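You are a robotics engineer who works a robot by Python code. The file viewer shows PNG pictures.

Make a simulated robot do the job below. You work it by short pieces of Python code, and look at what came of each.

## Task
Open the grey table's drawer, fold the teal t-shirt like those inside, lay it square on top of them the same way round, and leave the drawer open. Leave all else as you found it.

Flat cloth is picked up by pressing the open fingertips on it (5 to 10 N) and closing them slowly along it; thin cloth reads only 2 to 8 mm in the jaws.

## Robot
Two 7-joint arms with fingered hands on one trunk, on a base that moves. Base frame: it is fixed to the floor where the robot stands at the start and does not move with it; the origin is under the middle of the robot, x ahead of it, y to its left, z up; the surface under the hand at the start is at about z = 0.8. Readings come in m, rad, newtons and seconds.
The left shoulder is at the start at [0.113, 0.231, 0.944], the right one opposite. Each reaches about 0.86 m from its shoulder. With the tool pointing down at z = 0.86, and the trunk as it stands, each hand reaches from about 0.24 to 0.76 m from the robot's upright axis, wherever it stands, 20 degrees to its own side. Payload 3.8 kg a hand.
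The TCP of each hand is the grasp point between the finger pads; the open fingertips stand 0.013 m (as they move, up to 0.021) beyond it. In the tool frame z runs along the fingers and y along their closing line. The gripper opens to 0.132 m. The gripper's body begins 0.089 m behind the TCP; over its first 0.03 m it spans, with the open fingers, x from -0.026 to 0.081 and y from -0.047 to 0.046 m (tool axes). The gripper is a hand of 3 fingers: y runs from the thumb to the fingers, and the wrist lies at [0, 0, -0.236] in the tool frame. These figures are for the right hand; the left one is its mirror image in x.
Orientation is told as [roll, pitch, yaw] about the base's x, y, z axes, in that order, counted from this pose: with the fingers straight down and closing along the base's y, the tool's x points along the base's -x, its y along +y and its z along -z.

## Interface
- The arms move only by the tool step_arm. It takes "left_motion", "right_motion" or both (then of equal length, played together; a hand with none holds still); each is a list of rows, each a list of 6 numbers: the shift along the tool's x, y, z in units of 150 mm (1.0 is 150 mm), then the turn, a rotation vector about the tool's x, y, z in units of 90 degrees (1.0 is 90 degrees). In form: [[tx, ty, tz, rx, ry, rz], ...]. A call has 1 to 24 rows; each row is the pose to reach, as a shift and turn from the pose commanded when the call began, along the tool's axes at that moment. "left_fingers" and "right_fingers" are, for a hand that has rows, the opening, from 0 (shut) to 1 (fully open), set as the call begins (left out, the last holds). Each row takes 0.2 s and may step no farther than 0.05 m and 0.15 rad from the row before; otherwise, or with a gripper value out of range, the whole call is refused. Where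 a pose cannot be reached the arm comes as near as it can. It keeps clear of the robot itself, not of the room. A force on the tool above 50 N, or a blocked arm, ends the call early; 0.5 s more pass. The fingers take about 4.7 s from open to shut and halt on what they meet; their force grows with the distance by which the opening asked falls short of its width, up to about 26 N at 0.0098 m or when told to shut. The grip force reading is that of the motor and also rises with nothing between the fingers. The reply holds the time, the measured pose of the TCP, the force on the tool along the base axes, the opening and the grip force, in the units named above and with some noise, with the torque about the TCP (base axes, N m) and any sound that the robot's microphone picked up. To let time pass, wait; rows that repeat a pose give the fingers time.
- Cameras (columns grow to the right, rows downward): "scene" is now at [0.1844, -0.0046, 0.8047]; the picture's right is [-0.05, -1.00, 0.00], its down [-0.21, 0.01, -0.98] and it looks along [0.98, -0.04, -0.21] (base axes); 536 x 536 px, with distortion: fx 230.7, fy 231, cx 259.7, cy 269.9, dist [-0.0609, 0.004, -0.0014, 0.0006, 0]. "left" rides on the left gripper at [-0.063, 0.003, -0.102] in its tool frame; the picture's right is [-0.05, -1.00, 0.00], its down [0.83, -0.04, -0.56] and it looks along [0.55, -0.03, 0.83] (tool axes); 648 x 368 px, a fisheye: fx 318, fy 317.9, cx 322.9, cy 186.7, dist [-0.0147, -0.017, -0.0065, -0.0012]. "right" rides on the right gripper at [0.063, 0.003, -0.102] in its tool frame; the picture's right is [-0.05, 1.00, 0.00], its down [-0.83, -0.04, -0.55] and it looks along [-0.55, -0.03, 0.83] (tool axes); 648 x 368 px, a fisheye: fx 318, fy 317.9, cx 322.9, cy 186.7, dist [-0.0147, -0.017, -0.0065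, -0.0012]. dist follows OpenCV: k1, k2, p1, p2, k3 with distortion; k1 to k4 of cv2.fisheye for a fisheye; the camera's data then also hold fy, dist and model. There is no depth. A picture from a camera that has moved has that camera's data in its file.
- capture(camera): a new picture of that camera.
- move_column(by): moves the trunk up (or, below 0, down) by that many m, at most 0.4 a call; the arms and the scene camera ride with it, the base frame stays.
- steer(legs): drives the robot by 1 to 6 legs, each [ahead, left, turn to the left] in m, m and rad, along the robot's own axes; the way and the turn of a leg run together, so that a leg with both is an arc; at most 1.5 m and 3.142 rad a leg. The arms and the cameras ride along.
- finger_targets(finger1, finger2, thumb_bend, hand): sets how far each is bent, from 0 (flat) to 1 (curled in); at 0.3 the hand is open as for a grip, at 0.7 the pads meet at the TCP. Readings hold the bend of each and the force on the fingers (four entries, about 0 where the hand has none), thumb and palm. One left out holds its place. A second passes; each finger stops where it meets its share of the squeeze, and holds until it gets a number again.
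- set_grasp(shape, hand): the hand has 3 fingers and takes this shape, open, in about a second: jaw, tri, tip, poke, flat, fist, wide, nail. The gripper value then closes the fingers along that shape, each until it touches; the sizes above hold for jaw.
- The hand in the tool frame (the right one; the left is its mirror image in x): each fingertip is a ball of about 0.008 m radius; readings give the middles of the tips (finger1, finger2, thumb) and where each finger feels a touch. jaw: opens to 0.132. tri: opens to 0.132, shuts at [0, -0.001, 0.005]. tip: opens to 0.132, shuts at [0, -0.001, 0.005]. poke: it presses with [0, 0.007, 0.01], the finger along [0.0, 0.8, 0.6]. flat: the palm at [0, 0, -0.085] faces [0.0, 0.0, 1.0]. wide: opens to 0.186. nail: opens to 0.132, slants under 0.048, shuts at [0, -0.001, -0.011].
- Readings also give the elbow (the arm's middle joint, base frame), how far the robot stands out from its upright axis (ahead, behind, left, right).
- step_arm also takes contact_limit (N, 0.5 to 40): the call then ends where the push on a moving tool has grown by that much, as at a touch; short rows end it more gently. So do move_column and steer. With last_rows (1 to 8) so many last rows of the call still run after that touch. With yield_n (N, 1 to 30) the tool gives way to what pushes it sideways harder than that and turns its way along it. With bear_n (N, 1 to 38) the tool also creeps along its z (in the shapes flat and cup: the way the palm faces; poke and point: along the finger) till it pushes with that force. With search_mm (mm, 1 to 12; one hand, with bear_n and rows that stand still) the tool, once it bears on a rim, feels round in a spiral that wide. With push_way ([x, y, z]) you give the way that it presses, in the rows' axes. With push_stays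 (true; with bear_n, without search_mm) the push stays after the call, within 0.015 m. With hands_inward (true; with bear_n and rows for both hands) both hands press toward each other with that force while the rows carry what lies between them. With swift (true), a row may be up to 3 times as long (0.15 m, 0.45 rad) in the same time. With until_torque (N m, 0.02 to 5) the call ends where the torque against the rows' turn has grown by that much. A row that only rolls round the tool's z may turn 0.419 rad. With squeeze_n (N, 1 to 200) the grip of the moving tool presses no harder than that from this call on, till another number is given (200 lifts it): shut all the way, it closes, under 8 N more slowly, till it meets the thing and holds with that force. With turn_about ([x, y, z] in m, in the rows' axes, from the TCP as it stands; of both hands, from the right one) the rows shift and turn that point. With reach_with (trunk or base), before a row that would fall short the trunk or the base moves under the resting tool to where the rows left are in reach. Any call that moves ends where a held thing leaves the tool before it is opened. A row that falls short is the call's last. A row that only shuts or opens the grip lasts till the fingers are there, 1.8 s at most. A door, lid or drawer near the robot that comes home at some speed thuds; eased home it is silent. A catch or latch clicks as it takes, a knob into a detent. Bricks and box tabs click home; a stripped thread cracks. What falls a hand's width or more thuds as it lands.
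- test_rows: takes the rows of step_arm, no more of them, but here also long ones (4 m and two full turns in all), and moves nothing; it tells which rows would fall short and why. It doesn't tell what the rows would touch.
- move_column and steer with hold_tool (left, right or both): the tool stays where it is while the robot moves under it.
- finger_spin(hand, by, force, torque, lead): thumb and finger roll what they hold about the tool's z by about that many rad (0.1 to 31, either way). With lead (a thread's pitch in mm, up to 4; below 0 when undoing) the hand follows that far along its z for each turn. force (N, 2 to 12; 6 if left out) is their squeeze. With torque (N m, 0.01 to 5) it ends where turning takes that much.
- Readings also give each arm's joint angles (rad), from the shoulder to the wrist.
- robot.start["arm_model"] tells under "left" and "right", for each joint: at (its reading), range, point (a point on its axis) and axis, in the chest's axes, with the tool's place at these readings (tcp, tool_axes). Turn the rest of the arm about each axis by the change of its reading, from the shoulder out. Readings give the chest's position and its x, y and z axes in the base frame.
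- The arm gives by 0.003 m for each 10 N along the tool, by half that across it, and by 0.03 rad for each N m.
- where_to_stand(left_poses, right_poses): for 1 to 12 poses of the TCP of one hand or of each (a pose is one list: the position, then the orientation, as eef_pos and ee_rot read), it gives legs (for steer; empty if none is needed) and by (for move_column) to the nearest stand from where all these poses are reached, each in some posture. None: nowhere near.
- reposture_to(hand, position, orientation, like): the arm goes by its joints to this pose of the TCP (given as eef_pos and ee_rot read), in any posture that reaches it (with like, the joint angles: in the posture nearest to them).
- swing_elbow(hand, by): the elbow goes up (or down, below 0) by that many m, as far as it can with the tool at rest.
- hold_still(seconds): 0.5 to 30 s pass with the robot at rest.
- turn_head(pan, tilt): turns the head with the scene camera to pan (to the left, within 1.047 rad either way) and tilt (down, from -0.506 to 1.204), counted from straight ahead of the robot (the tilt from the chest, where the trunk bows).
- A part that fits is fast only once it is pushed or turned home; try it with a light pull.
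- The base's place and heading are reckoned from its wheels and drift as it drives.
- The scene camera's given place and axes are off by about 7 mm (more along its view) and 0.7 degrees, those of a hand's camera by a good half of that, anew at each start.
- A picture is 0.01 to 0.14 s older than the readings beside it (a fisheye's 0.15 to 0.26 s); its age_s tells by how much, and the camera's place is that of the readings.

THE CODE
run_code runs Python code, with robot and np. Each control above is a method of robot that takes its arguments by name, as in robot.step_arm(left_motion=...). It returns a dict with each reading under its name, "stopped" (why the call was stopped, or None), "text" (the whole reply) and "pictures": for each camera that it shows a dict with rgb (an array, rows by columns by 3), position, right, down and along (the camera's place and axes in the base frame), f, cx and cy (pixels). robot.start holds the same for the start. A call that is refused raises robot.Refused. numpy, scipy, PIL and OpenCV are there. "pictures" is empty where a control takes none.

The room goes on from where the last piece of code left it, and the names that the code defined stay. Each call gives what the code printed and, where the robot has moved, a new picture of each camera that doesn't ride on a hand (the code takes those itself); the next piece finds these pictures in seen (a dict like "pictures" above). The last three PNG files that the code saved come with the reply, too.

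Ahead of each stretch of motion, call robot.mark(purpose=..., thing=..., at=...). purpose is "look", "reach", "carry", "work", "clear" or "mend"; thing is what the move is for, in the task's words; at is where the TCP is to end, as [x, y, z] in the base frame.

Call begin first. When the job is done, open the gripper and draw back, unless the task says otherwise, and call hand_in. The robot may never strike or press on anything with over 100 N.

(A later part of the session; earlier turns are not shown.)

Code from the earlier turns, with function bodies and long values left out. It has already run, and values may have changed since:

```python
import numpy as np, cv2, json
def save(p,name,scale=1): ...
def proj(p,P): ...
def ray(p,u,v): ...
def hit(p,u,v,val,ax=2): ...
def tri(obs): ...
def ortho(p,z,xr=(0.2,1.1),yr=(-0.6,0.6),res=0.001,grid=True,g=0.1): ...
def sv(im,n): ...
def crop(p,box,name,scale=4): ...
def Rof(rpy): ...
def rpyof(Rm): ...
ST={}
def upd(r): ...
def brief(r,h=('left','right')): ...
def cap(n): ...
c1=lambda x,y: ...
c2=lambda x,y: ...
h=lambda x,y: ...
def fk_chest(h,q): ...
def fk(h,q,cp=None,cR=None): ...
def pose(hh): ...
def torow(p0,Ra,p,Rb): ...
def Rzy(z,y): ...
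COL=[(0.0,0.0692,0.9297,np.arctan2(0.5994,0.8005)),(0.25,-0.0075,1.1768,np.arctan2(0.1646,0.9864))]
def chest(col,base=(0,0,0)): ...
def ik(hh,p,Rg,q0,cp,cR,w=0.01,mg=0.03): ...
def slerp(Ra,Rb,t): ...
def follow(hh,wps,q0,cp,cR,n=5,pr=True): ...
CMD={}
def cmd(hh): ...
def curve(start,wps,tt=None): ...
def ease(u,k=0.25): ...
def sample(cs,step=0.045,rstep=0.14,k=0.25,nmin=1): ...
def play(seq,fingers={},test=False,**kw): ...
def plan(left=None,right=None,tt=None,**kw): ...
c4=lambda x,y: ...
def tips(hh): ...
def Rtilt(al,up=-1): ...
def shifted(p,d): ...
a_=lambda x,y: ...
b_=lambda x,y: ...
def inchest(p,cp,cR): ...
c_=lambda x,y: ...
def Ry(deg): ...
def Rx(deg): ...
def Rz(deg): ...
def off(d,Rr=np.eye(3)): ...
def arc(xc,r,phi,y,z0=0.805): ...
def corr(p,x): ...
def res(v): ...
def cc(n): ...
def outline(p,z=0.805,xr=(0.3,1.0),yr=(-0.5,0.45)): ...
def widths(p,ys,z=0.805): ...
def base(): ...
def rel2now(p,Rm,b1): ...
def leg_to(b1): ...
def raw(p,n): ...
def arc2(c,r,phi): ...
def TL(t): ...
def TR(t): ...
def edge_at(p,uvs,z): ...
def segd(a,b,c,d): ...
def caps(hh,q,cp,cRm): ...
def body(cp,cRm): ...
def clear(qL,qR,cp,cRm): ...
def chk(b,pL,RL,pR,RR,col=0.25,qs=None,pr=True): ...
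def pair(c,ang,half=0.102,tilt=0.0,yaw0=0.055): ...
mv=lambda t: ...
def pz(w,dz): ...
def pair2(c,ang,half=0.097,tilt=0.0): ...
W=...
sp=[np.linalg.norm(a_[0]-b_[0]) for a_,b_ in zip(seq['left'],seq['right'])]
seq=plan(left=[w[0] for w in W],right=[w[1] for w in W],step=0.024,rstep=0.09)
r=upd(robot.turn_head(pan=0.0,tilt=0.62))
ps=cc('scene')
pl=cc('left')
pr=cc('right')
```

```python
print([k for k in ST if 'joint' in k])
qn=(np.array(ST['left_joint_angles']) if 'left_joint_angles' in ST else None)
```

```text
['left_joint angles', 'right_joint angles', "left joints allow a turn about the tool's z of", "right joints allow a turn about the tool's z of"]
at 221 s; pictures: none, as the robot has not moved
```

```python
print(COL)
qn=(np.array(ST['left_joint angles']),np.array(ST['right_joint angles']))
for bx,col in [(-0.39,0.25),(-0.39,0.17),(-0.39,0.10)]:
    print('---',bx,col)
    qs=qn
    for cc_,tl in [([0.03,0.477,1.13-(0.25-col)],0),([-0.05,0.477,0.97],0),([0.07,0.477,0.82],0),([0.20,0.477,0.695],0),([0.20,0.477,0.695],12),([0.19,0.477,0.69],-15),([0.27,0.477,0.68],-25)]:
        (pL,Rp),(pR,_)=pair2(cc_,np.pi/2,tilt=tl)
        qs=chk((bx,0.477,0),pL,Rp,pR,Rp,col=col,qs=qs)
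print(pair2([0,0,0],np.pi/2,tilt=12)[0][1][:,2])
```

```text
[(0.0, 0.0692, 0.9297, np.float64(0.6427211401502014)), (0.25, -0.0075, 1.1768, np.float64(0.16534594849541487))]
--- -0.39 0.25
[-0.39  0.48  0.  ] [0.03 0.57 1.13] err 0.000/0.00 0.000/0.00 arm 0.044 body 0.178 elR y 0.11 [ 2.3  1.  -1.7  1.8 -1.   1.5  1.1] [ 1.9  0.9 -1.2  1.8  1.9 -1.7 -1.9]
[-0.39  0.48  0.  ] [-0.05  0.57  0.97] err 0.000/0.00 0.000/0.00 arm 0.044 body 0.091 elR y 0.08 [ 2.1  1.  -1.8  2.2 -1.3  1.1  1.5] [ 1.7  1.  -1.3  2.2  1.7 -1.5 -1.6]
[-0.39  0.48  0.  ] [0.07 0.57 0.82] err 0.000/0.00 0.000/0.00 arm 0.044 body 0.196 elR y 0.12 [ 1.8  0.7 -1.9  1.6 -1.5  1.   1.2] [ 1.5  0.7 -1.5  1.6  1.4 -1.3 -1.9]
[-0.39  0.48  0.  ] [0.2  0.57 0.7 ] err 0.002/0.01 0.002/0.01 arm 0.045 body 0.115 elR y 0.31 [ 1.4  0.1 -1.7  0.2 -1.3  1.1  0.4] [ 1.4  0.1 -1.4  0.2  1.6 -1.1 -2.8]
[-0.39  0.48  0.  ] [0.2  0.57 0.7 ] err 0.022/0.12 0.022/0.12 arm 0.059 body 0.119 elR y 0.31 [ 1.4  0.1 -1.7  0.2 -1.3  1.2  0.3] [ 1.4  0.1 -1.4  0.2  1.7 -1.2 -2.8]
[-0.39  0.48  0.  ] [0.19 0.57 0.69] err 0.026/0.13 0.026/0.13 arm 0.021 body 0.087 elR y 0.34 [ 1.4 -0.  -1.8  0.1 -1.3  1.   0.4] [ 1.4 -0.  -1.5  0.1  1.5 -1.  -2.8]
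[-0.39  0.48  0.  ] [0.27 0.57 0.68] err 0.003/0.01 0.003/0.01 arm 0.042 body 0.092 elR y 0.33 [ 1.3  0.  -1.9  0.1 -1.3  0.7  0.4] [ 1.3  0.  -1.5  0.1  1.5 -0.7 -2.7]
--- -0.39 0.17
[-0.39  0.48  0.  ] [0.03 0.57 1.05] err 0.000/0.00 0.000/0.00 arm 0.044 body 0.177 elR y 0.10 [ 2.4  1.1 -1.6  1.9 -1.   1.5  1.2] [ 2.   1.  -1.1  1.9  1.9 -1.8 -1.8]
[-0.39  0.48  0.  ] [-0.05  0.57  0.97] err 0.000/0.00 0.000/0.00 arm 0.044 body 0.088 elR y 0.08 [ 2.4  1.1 -1.7  2.2 -1.1  1.3  1.5] [ 1.9  1.1 -1.2  2.2  1.9 -1.6 -1.5]
[-0.39  0.48  0.  ] [0.07 0.57 0.82] err 0.000/0.00 0.000/0.00 arm 0.044 body 0.195 elR y 0.10 [ 2.   0.9 -1.8  1.8 -1.4  1.1  1.3] [ 1.7  0.9 -1.4  1.8  1.5 -1.4 -1.8]
[-0.39  0.48  0.  ] [0.2  0.57 0.7 ] err 0.000/0.00 0.000/0.00 arm 0.044 body 0.206 elR y 0.20 [ 1.7  0.5 -1.8  1.  -1.3  1.1  0.8] [ 1.6  0.5 -1.4  1.   1.5 -1.3 -2.3]
[-0.39  0.48  0.  ] [0.2  0.57 0.7 ] err 0.000/0.00 0.000/0.00 arm 0.044 body 0.162 elR y 0.28 [ 1.7  0.3 -1.7  0.4 -1.2  1.4  0.4] [ 1.6  0.3 -1.4  0.4  1.6 -1.5 -2.7]
[-0.39  0.48  0.  ] [0.19 0.57 0.69] err 0.000/0.00 0.000/0.00 arm 0.044 body 0.227 elR y 0.14 [ 1.6  0.7 -1.7  1.4 -1.9  1.   1.2] [ 1.4  0.7 -1.3  1.4  1.1 -1.2 -2. ]
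[-0.39  0.48  0.  ] [0.27 0.57 0.68] err 0.000/0.00 0.000/0.00 arm 0.044 body 0.218 elR y 0.18 [ 1.6  0.6 -1.7  1.1 -2.   0.9  1.2] [ 1.5  0.6 -1.4  1.1  0.9 -1.  -2.1]
--- -0.39 0.1
[-0.39  0.48  0.  ] [0.03 0.57 0.98] err 0.000/0.00 0.000/0.00 arm 0.044 body 0.153 elR y 0.10 [ 2.5  1.1 -1.6  1.9 -1.   1.5  1.3] [ 2.2  1.  -1.1  1.9  2.  -1.8 -1.7]
[-0.39  0.48  0.  ] [-0.05  0.57  0.97] err 0.000/0.00 0.000/0.00 arm 0.044 body 0.073 elR y 0.09 [ 2.6  1.2 -1.5  2.2 -1.   1.5  1.5] [ 2.2  1.1 -1.   2.2  2.1 -1.7 -1.5]
[-0.39  0.48  0.  ] [0.07 0.57 0.82] err 0.000/0.00 0.000/0.00 arm 0.044 body 0.180 elR y 0.09 [ 2.3  1.  -1.7  1.9 -1.3  1.2  1.3] [ 1.9  1.  -1.3  1.9  1.7 -1.5 -1.8]
[-0.39  0.48  0.  ] [0.2  0.57 0.7 ] err 0.000/0.00 0.000/0.00 arm 0.044 body 0.215 elR y 0.16 [ 2.   0.7 -1.8  1.3 -1.4  1.2  0.9] [ 1.8  0.7 -1.4  1.3  1.5 -1.4 -2.2]
[-0.39  0.48  0.  ] [0.2  0.57 0.7 ] err 0.000/0.00 0.000/0.00 arm 0.044 body 0.200 elR y 0.21 [ 1.9  0.6 -1.7  0.9 -1.2  1.4  0.7] [ 1.8  0.6 -1.4  0.9  1.7 -1.5 -2.4]
[-0.39  0.48  0.  ] [0.19 0.57 0.69] err 0.000/0.00 0.000/0.00 arm 0.044 body 0.223 elR y 0.12 [ 1.9  0.8 -1.7  1.6 -1.8  1.1  1.3] [ 1.7  0.8 -1.4  1.6  1.2 -1.3 -1.9]
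[-0.39  0.48  0.  ] [0.27 0.57 0.68] err 0.000/0.00 0.000/0.00 arm 0.044 body 0.224 elR y 0.15 [ 1.9  0.7 -1.7  1.4 -2.   1.   1.3] [ 1.7  0.7 -1.4  1.4  1.  -1.1 -2. ]
[-2.07911691e-01  4.61656692e-17 -9.78147601e-01]
at 221 s; pictures: none, as the robot has not moved
```

```python
l1=leg_to((-0.37,0.07,0.0)); l2=[-0.02,0.407,0.0]; print(l1,l2)
robot.mark(purpose='carry',thing='teal t-shirt (folded)',at=[0.03,0.477,1.13])
r=upd(robot.steer(legs=[l1,l2])); CMD.clear(); brief(r)
ps=cc('scene'); pl=cc('left'); pr=cc('right'); save(ps,'s.png',2); save(pl,'l.png',2); save(pr,'r.png',2)
```

```text
[-0.47108609406102686, -0.0062987953211129525, 0.093] [-0.02, 0.407, 0.0]
t 227.8 stopped None {}
left pos [0.0464, 0.5557, 1.1267] rot [0.0, -0.002, 1.554] F [0.1, -0.5, -1.0] w 0.0124 gf 26.0 elbow [-0.0989, 0.816, 1.384] q [2.292, 0.97, -1.702, 1.74, -0.979, 1.449, 1.127]
right pos [0.0419, 0.3613, 1.1271] rot [0.007, 0.006, 1.543] F [-0.2, -0.1, -0.7] w 0.0132 gf 26.0 elbow [-0.074, 0.095, 1.298] q [1.913, 0.946, -1.169, 1.745, 1.925, -1.765, -1.861]
base [-0.3761, 0.4728, -0.018] chest [-0.386, 0.4707, 1.1757] [0.9853, -0.018, -0.1701] trunk [-0.472, 0.01] out [0.49, 0.28, 0.42, 0.43] head [0.0, 0.62]
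at 228 s; pictures: scene, s.png, l.png, r.png
```

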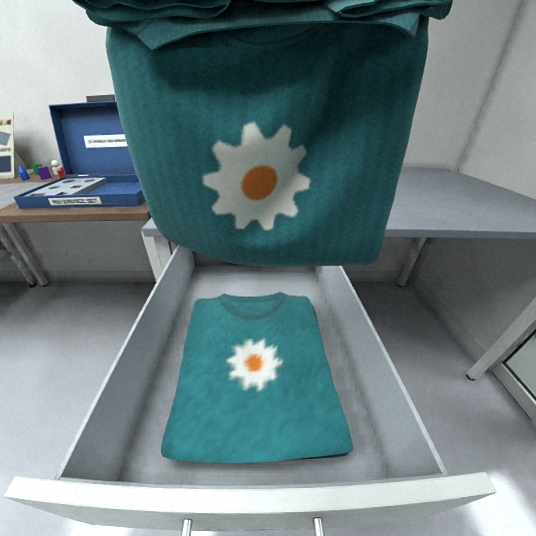

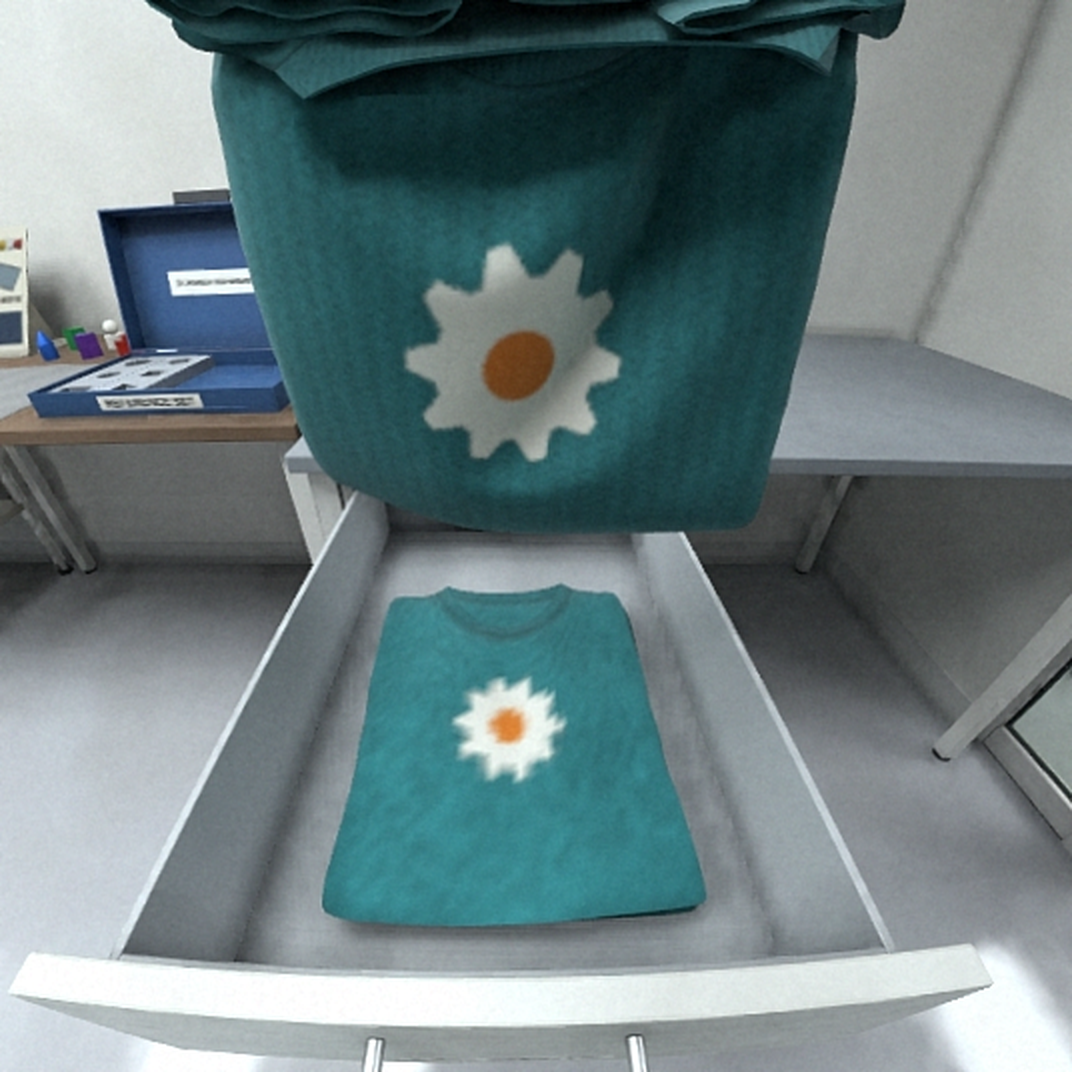

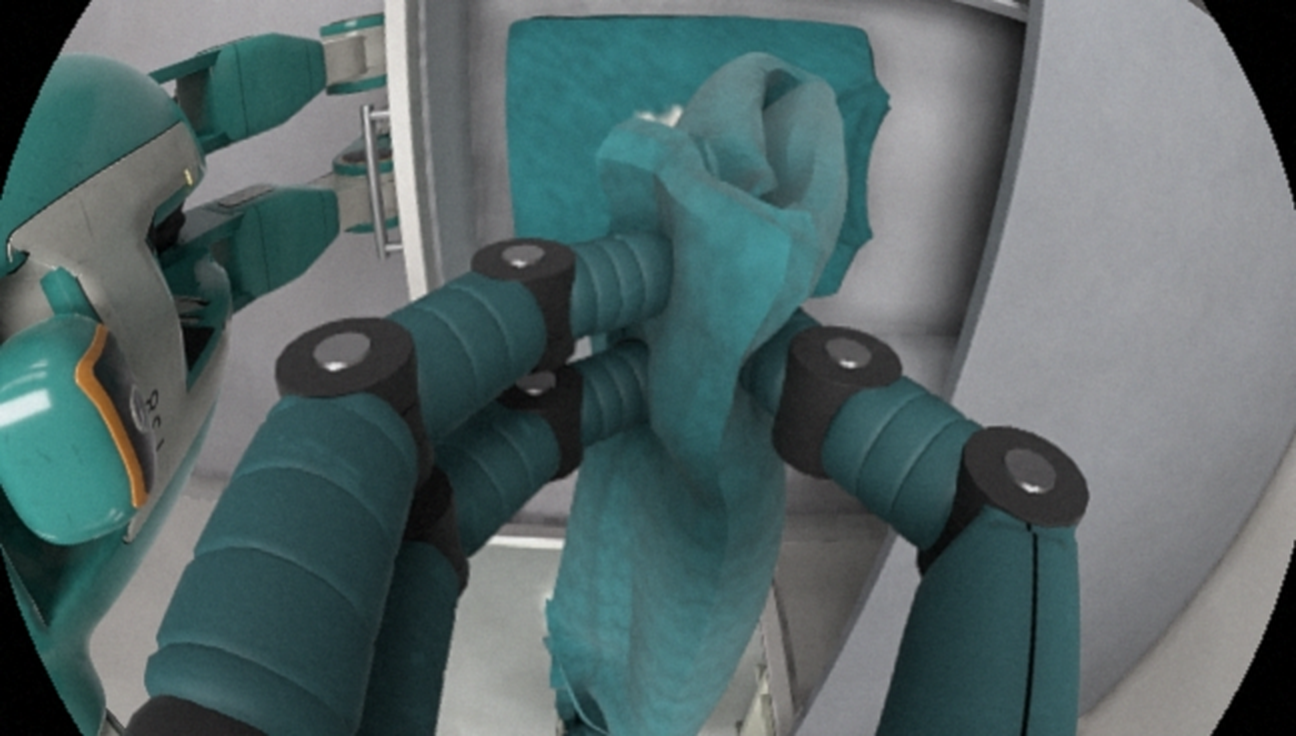

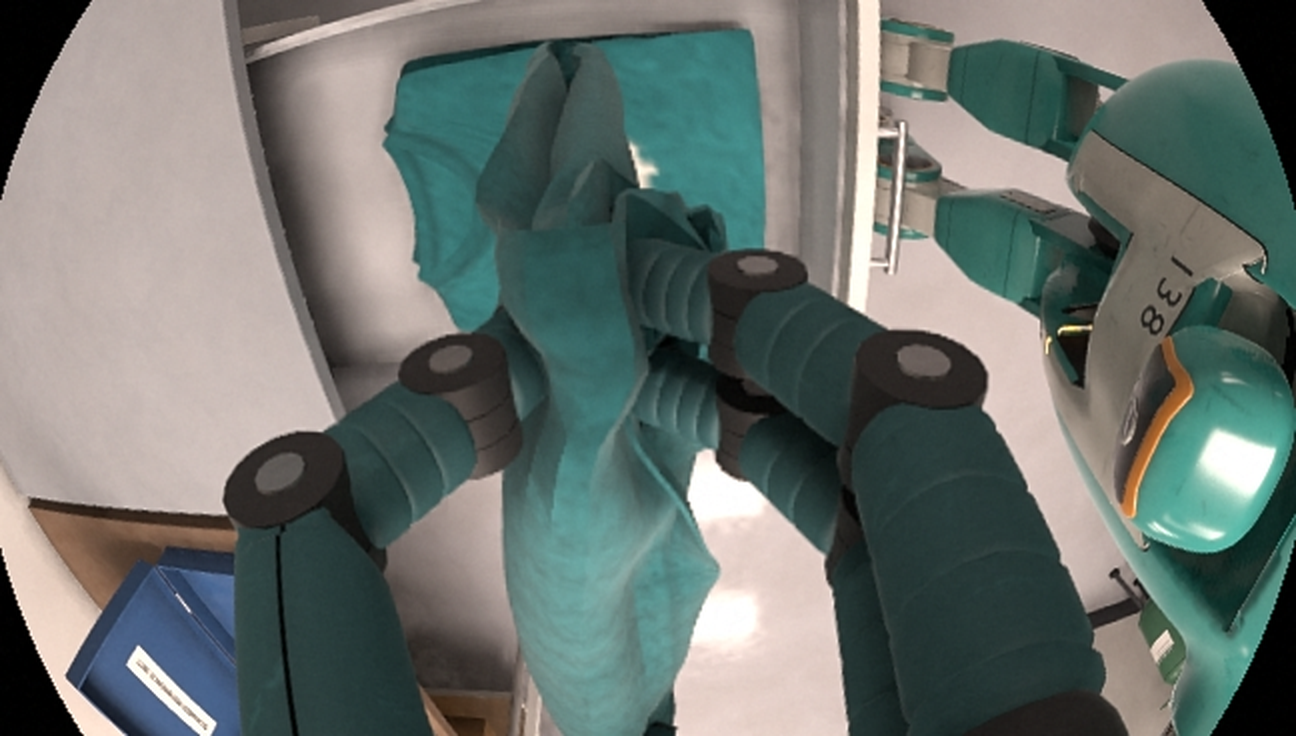

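```python
def T(name,obs):
    o=[(p,)+tuple(h(x,y)) for p,x,y in obs]; t=tri(o); print(name,t)
    return t
T('fold L',[(ps,323,908),(pl,512,22)])
T('fold R',[(ps,706,900),(pr,750,30)])
T('sh L',[(ps,390,600),(pl,865,30)])
T('sh R',[(ps,615,594),(pr,402,72),(pl,835,293)])
T('tip L',[(ps,446,586),(pl,890,102),(pr,416,275)])
T('tip R',[(ps,562,584),(pl,872,236),(pr,385,143)])
T('pk L',[(ps,335,482),(pl,770,55)])
T('pk R',[(ps,752,525),(pr,563,42)])
for nm,(x,y) in {'foldL':(323,908),'foldR':(706,900),'daisy':(506,725)}.items(): print(nm,hit(ps,*h(x,y),0.652).round(3))
for nm,(x,y) in {'pkdaisy':(518,366),'botmid':(540,533),'L':(213,70),'R':(856,60),'Lm':(260,320),'Rm':(808,320)}.items(): print(nm,hit(ps,*h(x,y),0.04,ax=0).round(3))
sv(ortho(ps,0.652,(-0.2,0.4),(0.2,0.75),res=0.0007,g=0.05),'o.png')
ps_stack=ps; pl_stack=pl; pr_stack=pr
```

```text
fold L (array([-0.06760183,  0.59558417,  0.65634958]), [array([-0.3,  0.2]), array([0.1, 0.2])])
fold R (array([-0.05734741,  0.32215308,  0.62768697]), [array([-1.7, -1.3]), array([ 1., -1.])])
sh L (array([0.24044263, 0.60862254, 0.66122172]), [array([ 0.1, -0.1]), array([-0.2, -0.1])])
sh R (array([0.26408457, 0.33040613, 0.64265521]), [array([0.8, 1.1]), array([2.7, 1.3]), array([3.1, 1.7])])
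tip L (array([0.29068307, 0.54323618, 0.63875793]), [array([2.3, 0.1]), array([ 4.1, -0.3]), array([4.1, 0.8])])
tip R (array([0.2962739 , 0.39610435, 0.63468861]), [array([0.1, 0.4]), array([3.3, 1.4]), array([ 3.3, -0. ])])
pk L (array([0.11453529, 0.58763855, 0.88549579]), [array([-1.5,  0.5]), array([0.8, 1.8])])
pk R (array([0.08135413, 0.30999726, 0.87342433]), [array([-4.1, -1.7]), array([ 2.6, -4.2])])
foldL [-0.066  0.597  0.652]
foldR [-0.066  0.329  0.652]
daisy [0.078 0.47  0.652]
pkdaisy [0.04  0.46  0.983]
botmid [0.04  0.448 0.894]
L [0.04  0.564 1.083]
R [0.04  0.345 1.089]
Lm [0.04  0.569 1.003]
Rm [0.04  0.336 1.004]
at 228 s; pictures: o.png
```

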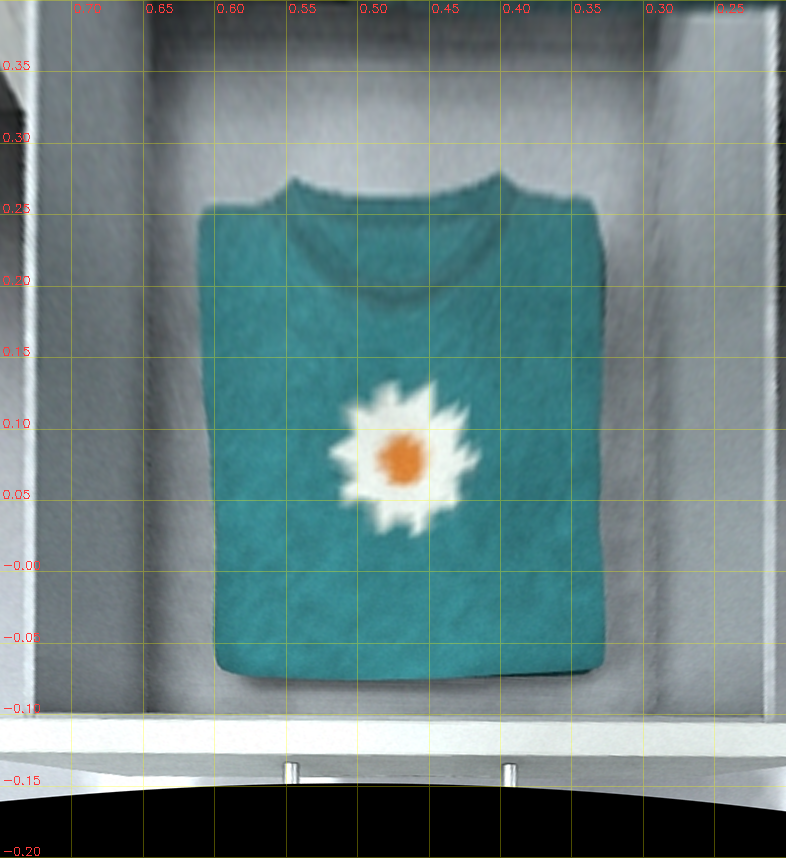

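```python
for xx in (0.03,0.05,0.07,0.09):
    A_=hit(ps,*h(404,358),xx,ax=0);B_=hit(ps,*h(622,372),xx,ax=0); print(xx,np.linalg.norm(A_-B_).round(3),hit(ps,*h(518,366),xx,ax=0).round(3),hit(ps,*h(540,533),xx,ax=0).round(3))
A_=hit(ps,*h(452,722),0.652);B_=hit(ps,*h(567,722),0.652); print('stack daisy',np.linalg.norm(A_-B_))
print('table edge',[hit(ps,*h(x,y),0.802).round(3) for x,y in [(290,458),(800,460),(1000,463)]])
print('table edge L',[hit(pl,*h(x,y),0.802).round(3) for x,y in [(1042,20),(1010,200),(950,400)]])
print('table edge R',[hit(pr,*h(x,y),0.802).round(3) for x,y in [(224,20),(262,230),(325,410)]])
print('panel',[hit(ps,*h(x,y),0.777).round(3) for x,y in [(120,958),(500,988),(890,951),(500,1028)]])
b0=tuple(base()); qn=(np.array(ST['left_joint angles']),np.array(ST['right_joint angles']))
for col in (0.17,0.13):
    print('--',col); qs=qn
    for cc_,tl in [([-0.04,0.474,1.0],10),([-0.10,0.474,0.93],18),([-0.12,0.474,0.92],22),([0.0,0.474,0.85],22),([0.165,0.474,0.695],22),([0.165,0.474,0.695],30),([0.12,0.474,0.69],0),([0.27,0.474,0.68],-25)]:
        (pL,Rp),(pR,_)=pair2(cc_,np.pi/2+0.01,tilt=tl)
        qs=chk(b0,pL,Rp,pR,Rp,col=col,qs=qs)
```

```text
0.03 0.092 [0.03  0.461 0.985] [0.03  0.449 0.901]
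0.05 0.101 [0.05 0.46 0.98] [0.05  0.447 0.887]
0.07 0.11 [0.07  0.46  0.975] [0.07  0.446 0.873]
0.09 0.119 [0.09 0.46 0.97] [0.09  0.444 0.859]
stack daisy 0.1073791505858009
table edge [array([0.335, 0.727, 0.802]), array([0.327, 0.113, 0.802]), array([ 0.325, -0.163,  0.802])]
table edge L [array([0.334, 0.651, 0.802]), array([0.333, 0.503, 0.802]), array([0.332, 0.313, 0.802])]
table edge R [array([0.351, 0.237, 0.802]), array([0.357, 0.416, 0.802]), array([0.356, 0.594, 0.802])]
panel [array([-0.123,  0.64 ,  0.777]), array([-0.129,  0.47 ,  0.777]), array([-0.125,  0.295,  0.777]), array([-0.142,  0.47 ,  0.777])]
-- 0.17
[-0.38  0.47 -0.02] [-0.04  0.57  1.  ] err 0.000/0.00 0.000/0.00 arm 0.044 body 0.093 elR y 0.08 [ 2.4  1.1 -1.7  2.1 -0.9  1.4  1.4] [ 2.   1.  -1.1  2.1  2.1 -1.7 -1.6]
[-0.38  0.47 -0.02] [-0.1   0.57  0.93] err 0.000/0.00 0.000/0.00 arm 0.044 body 0.040 elR y 0.08 [ 2.2  1.1 -1.7  2.3 -1.   1.2  1.5] [ 1.8  1.  -1.2  2.2  2.  -1.6 -1.5]
[-0.38  0.47 -0.02] [-0.12  0.57  0.92] err 0.000/0.00 0.000/0.00 arm 0.044 body 0.027 elR y 0.08 [ 2.2  1.1 -1.7  2.3 -0.9  1.2  1.5] [ 1.8  1.  -1.2  2.2  2.1 -1.5 -1.5]
[-0.38  0.47 -0.02] [-0.    0.57  0.85] err 0.000/0.00 0.000/0.00 arm 0.044 body 0.149 elR y 0.10 [ 2.   0.9 -1.8  1.8 -1.   1.3  1.2] [ 1.7  0.9 -1.3  1.8  1.9 -1.6 -1.9]
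[-0.38  0.47 -0.02] [0.16 0.57 0.7 ] err 0.000/0.00 0.000/0.00 arm 0.044 body 0.154 elR y 0.28 [ 1.7  0.4 -1.8  0.6 -1.   1.5  0.5] [ 1.6  0.2 -1.5  0.4  1.8 -1.6 -2.7]
[-0.38  0.47 -0.02] [0.16 0.57 0.7 ] err 0.008/0.05 0.013/0.07 arm 0.052 body 0.134 elR y 0.31 [ 1.6  0.2 -1.8  0.2 -1.   1.7  0.3] [ 1.6  0.2 -1.5  0.2  1.9 -1.7 -2.8]
[-0.38  0.47 -0.02] [0.12 0.57 0.69] err 0.000/0.00 0.000/0.00 arm 0.044 body 0.215 elR y 0.13 [ 1.7  0.8 -1.7  1.6 -1.6  1.1  1.2] [ 1.5  0.7 -1.4  1.5  1.4 -1.3 -2. ]
[-0.38  0.47 -0.02] [0.27 0.57 0.68] err 0.000/0.00 0.000/0.00 arm 0.044 body 0.223 elR y 0.17 [ 1.7  0.6 -1.8  1.2 -2.   0.8  1.3] [ 1.5  0.6 -1.5  1.2  1.  -1.  -2. ]
-- 0.13
[-0.38  0.47 -0.02] [-0.04  0.57  1.  ] err 0.000/0.00 0.000/0.00 arm 0.044 body 0.094 elR y 0.09 [ 2.5  1.2 -1.6  2.1 -0.8  1.5  1.4] [ 2.1  1.  -1.1  2.   2.2 -1.8 -1.6]
[-0.38  0.47 -0.02] [-0.1   0.57  0.93] err 0.000/0.00 0.000/0.00 arm 0.044 body 0.039 elR y 0.08 [ 2.4  1.1 -1.6  2.3 -0.9  1.3  1.5] [ 2.   1.  -1.1  2.2  2.2 -1.6 -1.5]
[-0.38  0.47 -0.02] [-0.12  0.57  0.92] err 0.000/0.00 0.000/0.00 arm 0.044 body 0.023 elR y 0.08 [ 2.3  1.1 -1.6  2.3 -0.8  1.3  1.5] [ 1.9  1.  -1.2  2.3  2.2 -1.6 -1.5]
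[-0.38  0.47 -0.02] [-0.    0.57  0.85] err 0.000/0.00 0.000/0.00 arm 0.044 body 0.132 elR y 0.10 [ 2.2  1.  -1.7  1.9 -1.   1.3  1.2] [ 1.8  0.9 -1.3  1.9  2.  -1.6 -1.8]
[-0.38  0.47 -0.02] [0.16 0.57 0.7 ] err 0.000/0.00 0.000/0.00 arm 0.044 body 0.195 elR y 0.22 [ 1.8  0.6 -1.8  0.9 -1.   1.4  0.6] [ 1.7  0.5 -1.4  0.8  1.8 -1.6 -2.5]
[-0.38  0.47 -0.02] [0.16 0.57 0.7 ] err 0.000/0.00 0.002/0.01 arm 0.045 body 0.147 elR y 0.31 [ 1.8  0.4 -1.7  0.5 -1.   1.7  0.4] [ 1.8  0.2 -1.5  0.2  1.8 -1.8 -2.8]
[-0.38  0.47 -0.02] [0.12 0.57 0.69] err 0.000/0.00 0.000/0.00 arm 0.044 body 0.217 elR y 0.12 [ 1.8  0.8 -1.7  1.7 -1.6  1.1  1.3] [ 1.6  0.8 -1.3  1.6  1.3 -1.4 -2. ]
[-0.38  0.47 -0.02] [0.27 0.57 0.68] err 0.000/0.00 0.000/0.00 arm 0.044 body 0.228 elR y 0.15 [ 1.8  0.7 -1.7  1.4 -2.   0.9  1.3] [ 1.6  0.7 -1.4  1.3  1.  -1.1 -2. ]
at 228 s; pictures: none, as the robot has not moved
```

```python
robot.mark(purpose='carry',thing='teal t-shirt (folded)',at=[-0.095,0.475,0.94])
r=upd(robot.move_column(by=-0.11)); CMD.clear(); brief(r)
A0=np.pi/2+0.01
W=[pair2([-0.03,0.468,0.985],A0,tilt=9),pair2([-0.095,0.475,0.94],A0,tilt=18)]
seq=plan(left=[w[0] for w in W],right=[w[1] for w in W],step=0.018,rstep=0.06)
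t=robot.test_rows(**{hh+'_motion':[torow(*cmd(hh),*x_) for x_ in seq[hh]] for hh in seq})['text'] if len(seq['left'])<=24 else 'long'
print(len(seq['left']),[l for l in t.split('\n') if 'fingertips' not in l])
if 'every row is in reach' in t:
    r=play(seq); brief(r)
ps=cc('scene'); pl=cc('left'); pr=cc('right'); save(ps,'s.png',2); save(pl,'l.png',2); save(pr,'r.png',2)
```

```text
t 229.9 stopped None {}
left pos [0.0468, 0.5558, 1.0173] rot [0.002, -0.007, 1.553] F [0.2, -0.4, -1.0] w 0.0124 gf 26.0 elbow [-0.0081, 0.838, 1.177] q [2.246, 1.049, -1.121, 1.922, -1.154, 1.799, 1.456]
right pos [0.0415, 0.3611, 1.0179] rot [0.011, 0.004, 1.541] F [-0.7, 0.1, -0.6] w 0.0132 gf 25.8 elbow [-0.0009, 0.0989, 1.119] q [2.023, 0.951, -0.803, 1.922, 1.895, -2.016, -1.6]
base [-0.3761, 0.4728, -0.018] chest [-0.3335, 0.4697, 1.0606] [0.8823, -0.0161, -0.4704] trunk [-0.362, 0.12] out [0.49, 0.28, 0.44, 0.44] head [0.0, 0.62]
13 ['every row is in reach']
t 233.1 stopped None {"left joints allow a turn about the tool's z of": [4.887, -1.396], "right joints allow a turn about the tool's z of": [4.887, -1.745]}
left pos [-0.0965, 0.5713, 0.9385] rot [0.312, 0.002, 1.58] F [0.2, -0.4, -0.8] w 0.012 gf 25.9 elbow [-0.0131, 0.8701, 1.1342] q [2.065, 1.124, -1.114, 2.313, -0.948, 1.59, 1.724]
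right pos [-0.0936, 0.3779, 0.9384] rot [0.309, 0.003, 1.58] F [-0.3, -0.2, -0.4] w 0.0128 gf 26.0 elbow [-0.01, 0.083, 1.1241] q [2.047, 1.025, -1.086, 2.257, 2.162, -1.635, -1.415]
base [-0.3761, 0.4728, -0.018] chest [-0.3333, 0.4697, 1.0608] [0.8824, -0.0161, -0.4703] trunk [-0.362, 0.12] out [0.44, 0.28, 0.47, 0.44] head [0.0, 0.62]
at 233 s; pictures: scene, s.png, l.png, r.png
```

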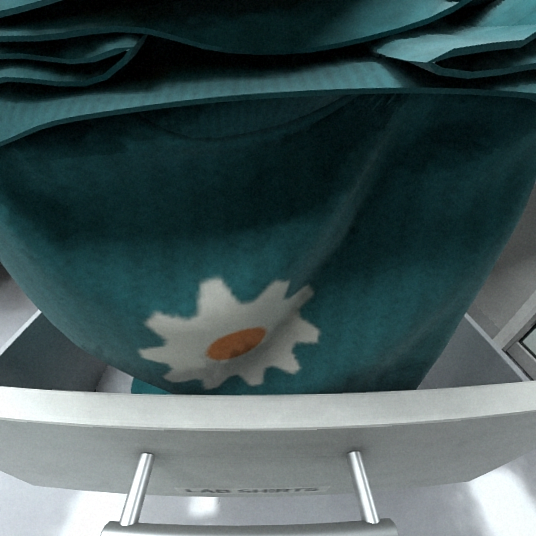

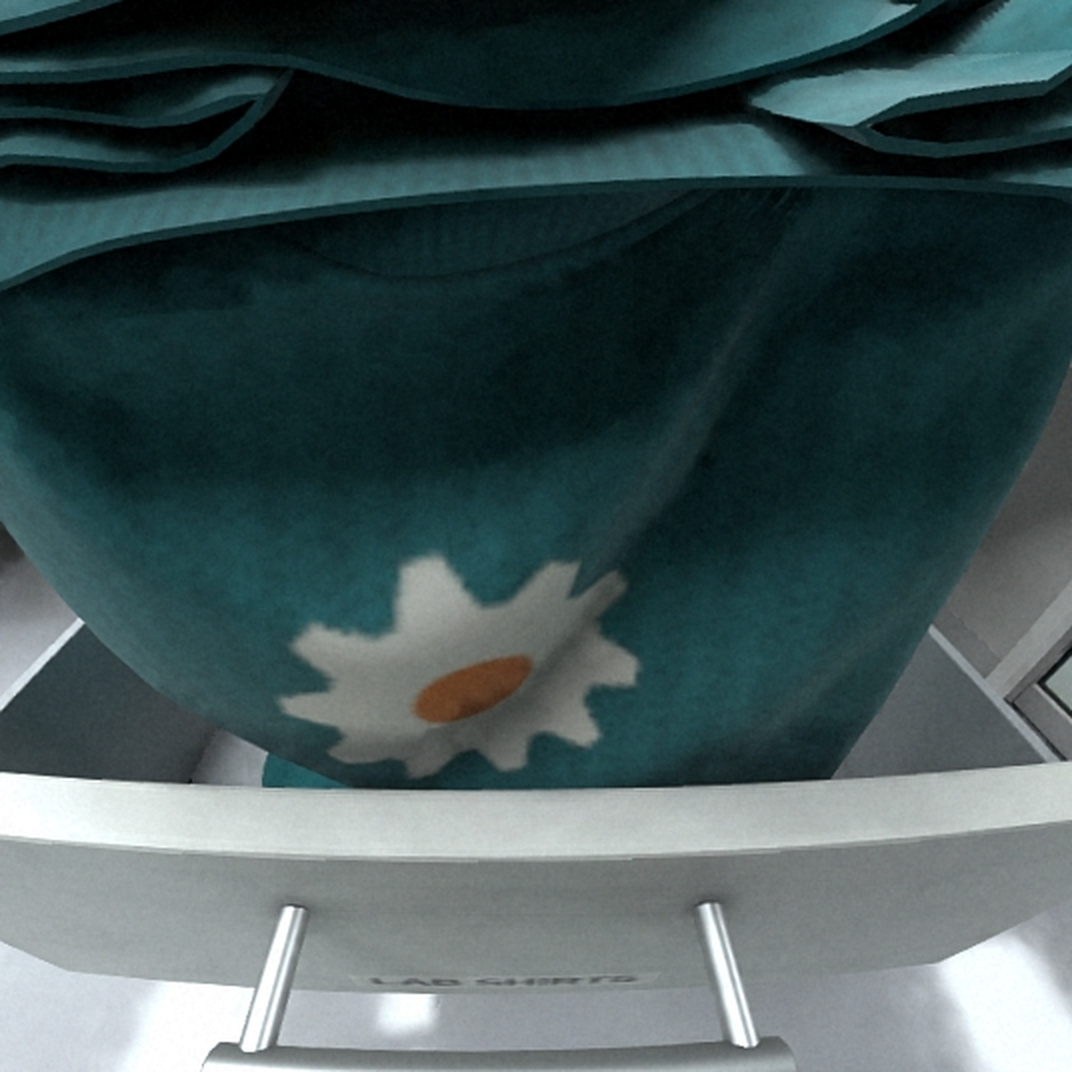

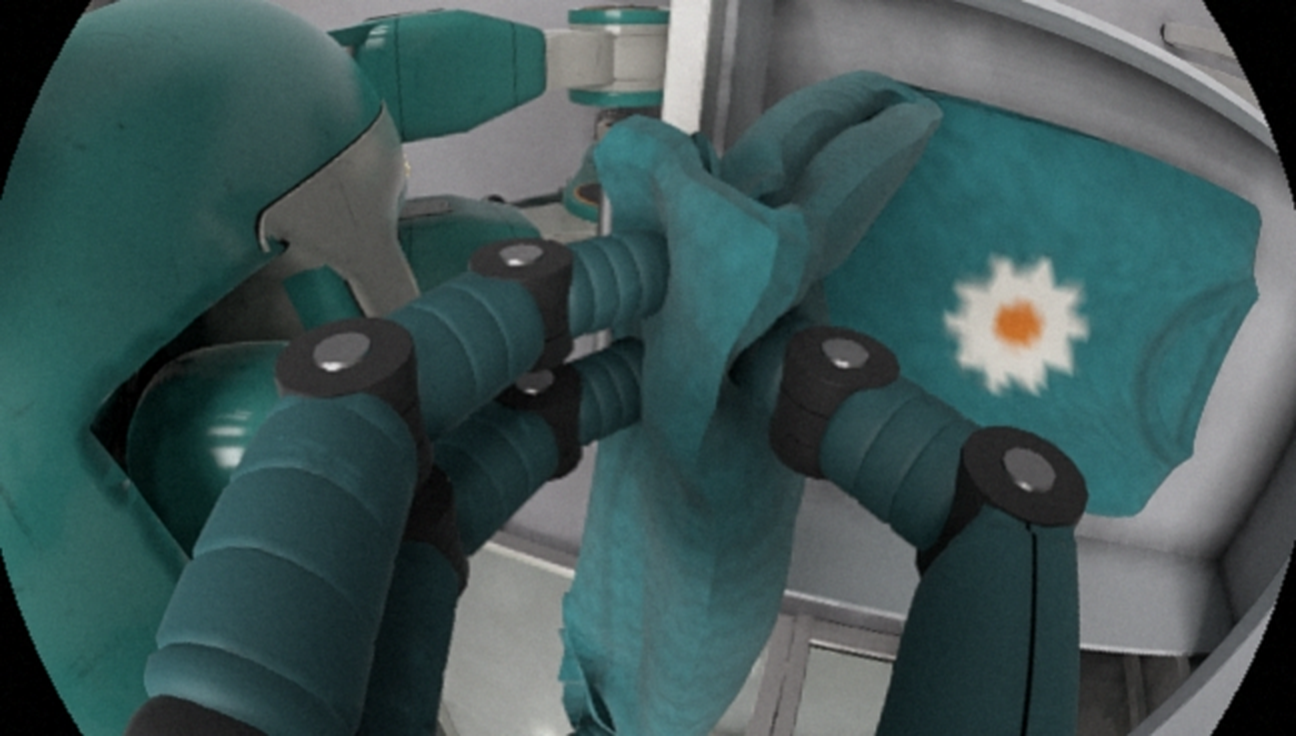

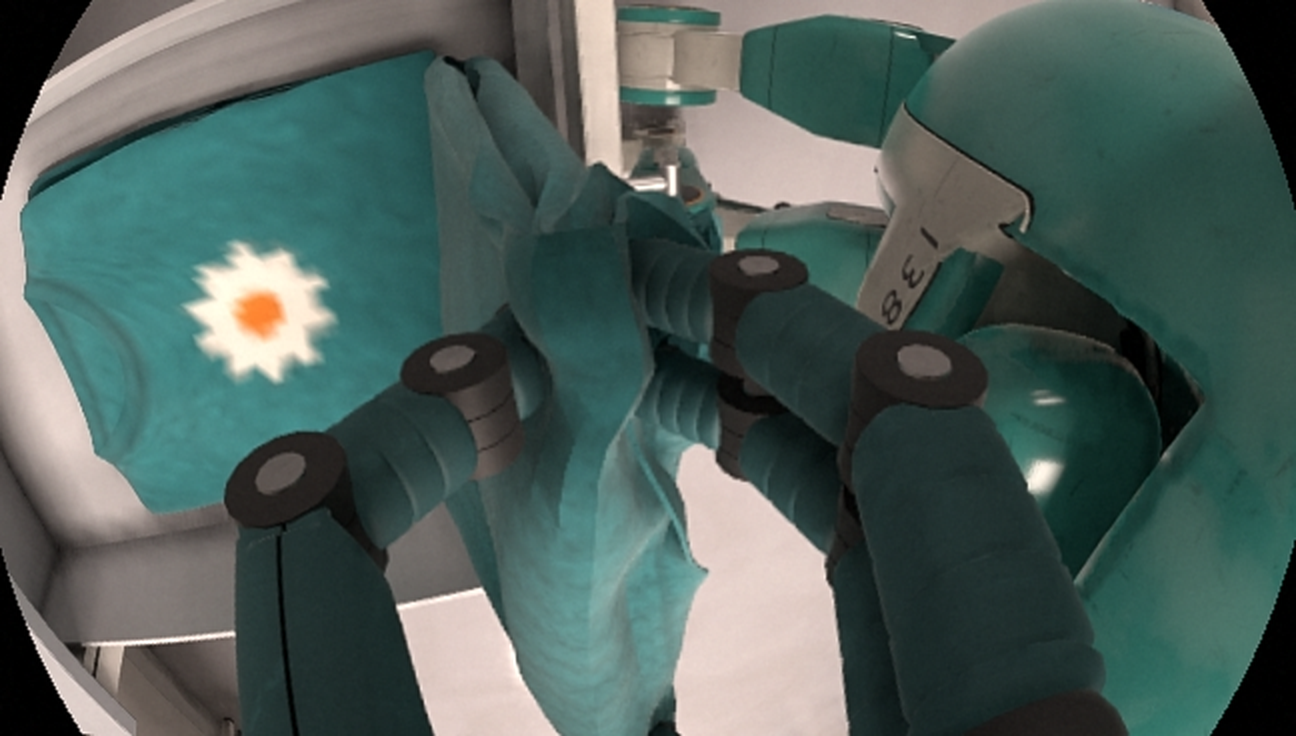

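```python
for z_ in (0.675,0.69,0.705):
    print(z_,'L',hit(pl,*h(918,92),z_).round(3),hit(pl,*h(940,108),z_).round(3),hit(pl,*h(868,72),z_).round(3),'R',hit(pr,*h(455,60),z_).round(3),hit(pr,*h(428,75),z_).round(3),hit(pr,*h(490,60),z_).round(3))
print('daisy',tri([(pl,)+tuple(h(1018,323)),(pr,)+tuple(h(259,313))]))
print('tipL',tri([(pl,)+tuple(h(1258,296)),(pr,)+tuple(h(98,456))]))
print('tipR',tri([(pl,)+tuple(h(1192,455)),(pr,)+tuple(h(25,293))]))
oa=ortho(pl,0.652,(-0.2,0.35),(0.25,0.7),res=0.0008,g=0.05); ob=ortho(pr,0.652,(-0.2,0.35),(0.25,0.7),res=0.0008,g=0.05)
sv(np.hstack([oa,ob]),'o.png')
```

```text
0.675 L [-0.026  0.6    0.675] [-0.013  0.594  0.675] [-0.055  0.605  0.675] R [-0.068  0.336  0.675] [-0.052  0.342  0.675] [-0.087  0.339  0.675]
0.69 L [-0.028  0.601  0.69 ] [-0.015  0.596  0.69 ] [-0.055  0.606  0.69 ] R [-0.067  0.335  0.69 ] [-0.053  0.341  0.69 ] [-0.086  0.338  0.69 ]
0.705 L [-0.03   0.602  0.705] [-0.017  0.597  0.705] [-0.056  0.607  0.705] R [-0.067  0.334  0.705] [-0.053  0.34   0.705] [-0.085  0.337  0.705]
daisy (array([0.08232902, 0.46880623, 0.65042813]), [array([3.3, 1.5]), array([ 3.4, -1.3])])
tipL (array([0.28082642, 0.54835223, 0.64916345]), [array([2.1, 1.7]), array([ 2. , -1.5])])
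tipR (array([0.29252498, 0.4002653 , 0.64326832]), [array([1.7, 1.4]), array([ 1.9, -1.3])])
at 233 s; pictures: o.png
```

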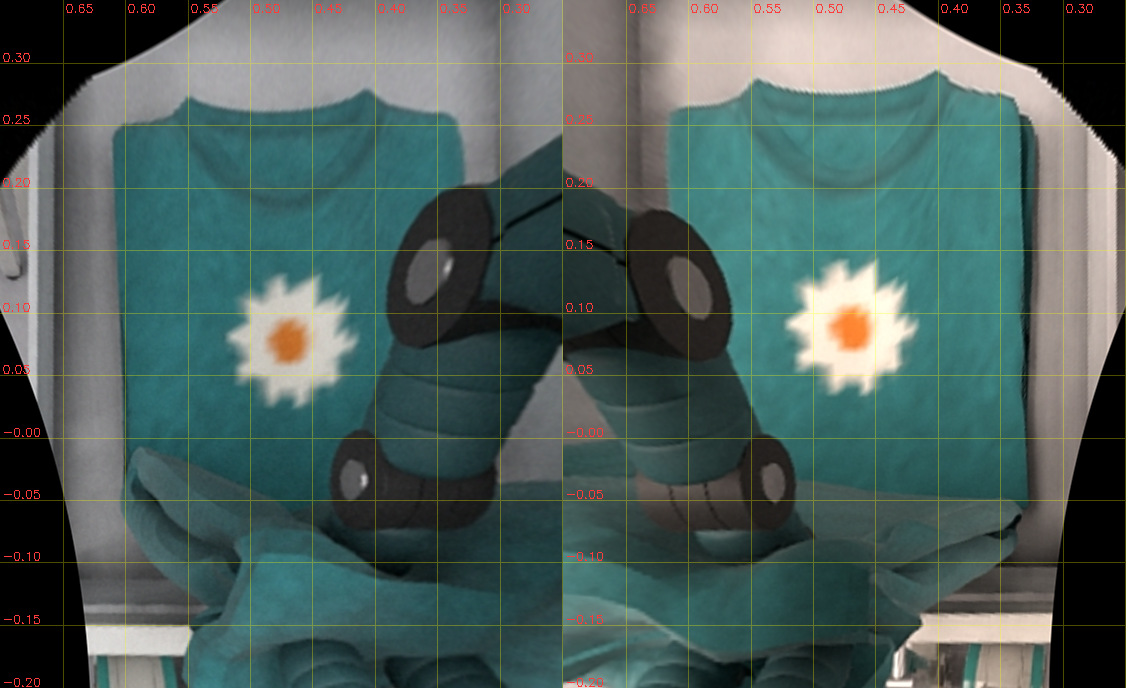

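```python
W=[pair2([-0.112,0.476,0.916],A0+0.08,tilt=19),pair2([-0.10,0.476,0.902],A0+0.08,tilt=19),pair2([-0.05,0.476,0.889],A0+0.06,tilt=20),pair2([0.015,0.476,0.845],A0+0.02,tilt=21)]
seq=plan(left=[w[0] for w in W],right=[w[1] for w in W],step=0.012,rstep=0.06)
n_=len(seq['left']); idx=np.unique(np.linspace(0,n_-1,min(n_,24)).round().astype(int))
t=robot.test_rows(**{hh+'_motion':[torow(*cmd(hh),*seq[hh][i]) for i in idx] for hh in seq})['text']
print(n_,[l for l in t.split('\n') if 'fingertips' not in l])
if 'every row is in reach' in t:
    robot.mark(purpose='carry',thing='teal t-shirt (folded)',at=[0.015,0.476,0.845])
    r=play(seq); brief(r)
ps=cc('scene'); pl=cc('left'); pr=cc('right'); save(ps,'s.png',2); save(pl,'l.png',2); save(pr,'r.png',2)
```

```text
23 ['every row is in reach']
t 241.8 stopped None {"left joints allow a turn about the tool's z of": [4.363, -1.745], "right joints allow a turn about the tool's z of": [5.585, -1.222]}
left pos [0.0118, 0.5725, 0.8438] rot [0.361, 0.005, 1.601] F [0.1, -0.2, -0.6] w 0.0116 gf 26.1 elbow [0.0012, 0.8601, 1.0741] q [1.88, 1.035, -1.267, 1.944, -1.194, 1.602, 1.377]
right pos [0.0189, 0.3783, 0.8436] rot [0.365, 0.003, 1.604] F [-0.7, -0.2, -0.4] w 0.0128 gf 26.3 elbow [0.004, 0.1001, 1.0611] q [1.874, 0.915, -1.23, 1.85, 1.915, -1.679, -1.82]
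base [-0.3761, 0.4728, -0.018] chest [-0.3334, 0.4697, 1.0607] [0.8823, -0.0161, -0.4704] trunk [-0.362, 0.12] out [0.53, 0.28, 0.46, 0.42] head [0.0, 0.62]
at 242 s; pictures: scene, s.png, l.png, r.png
```

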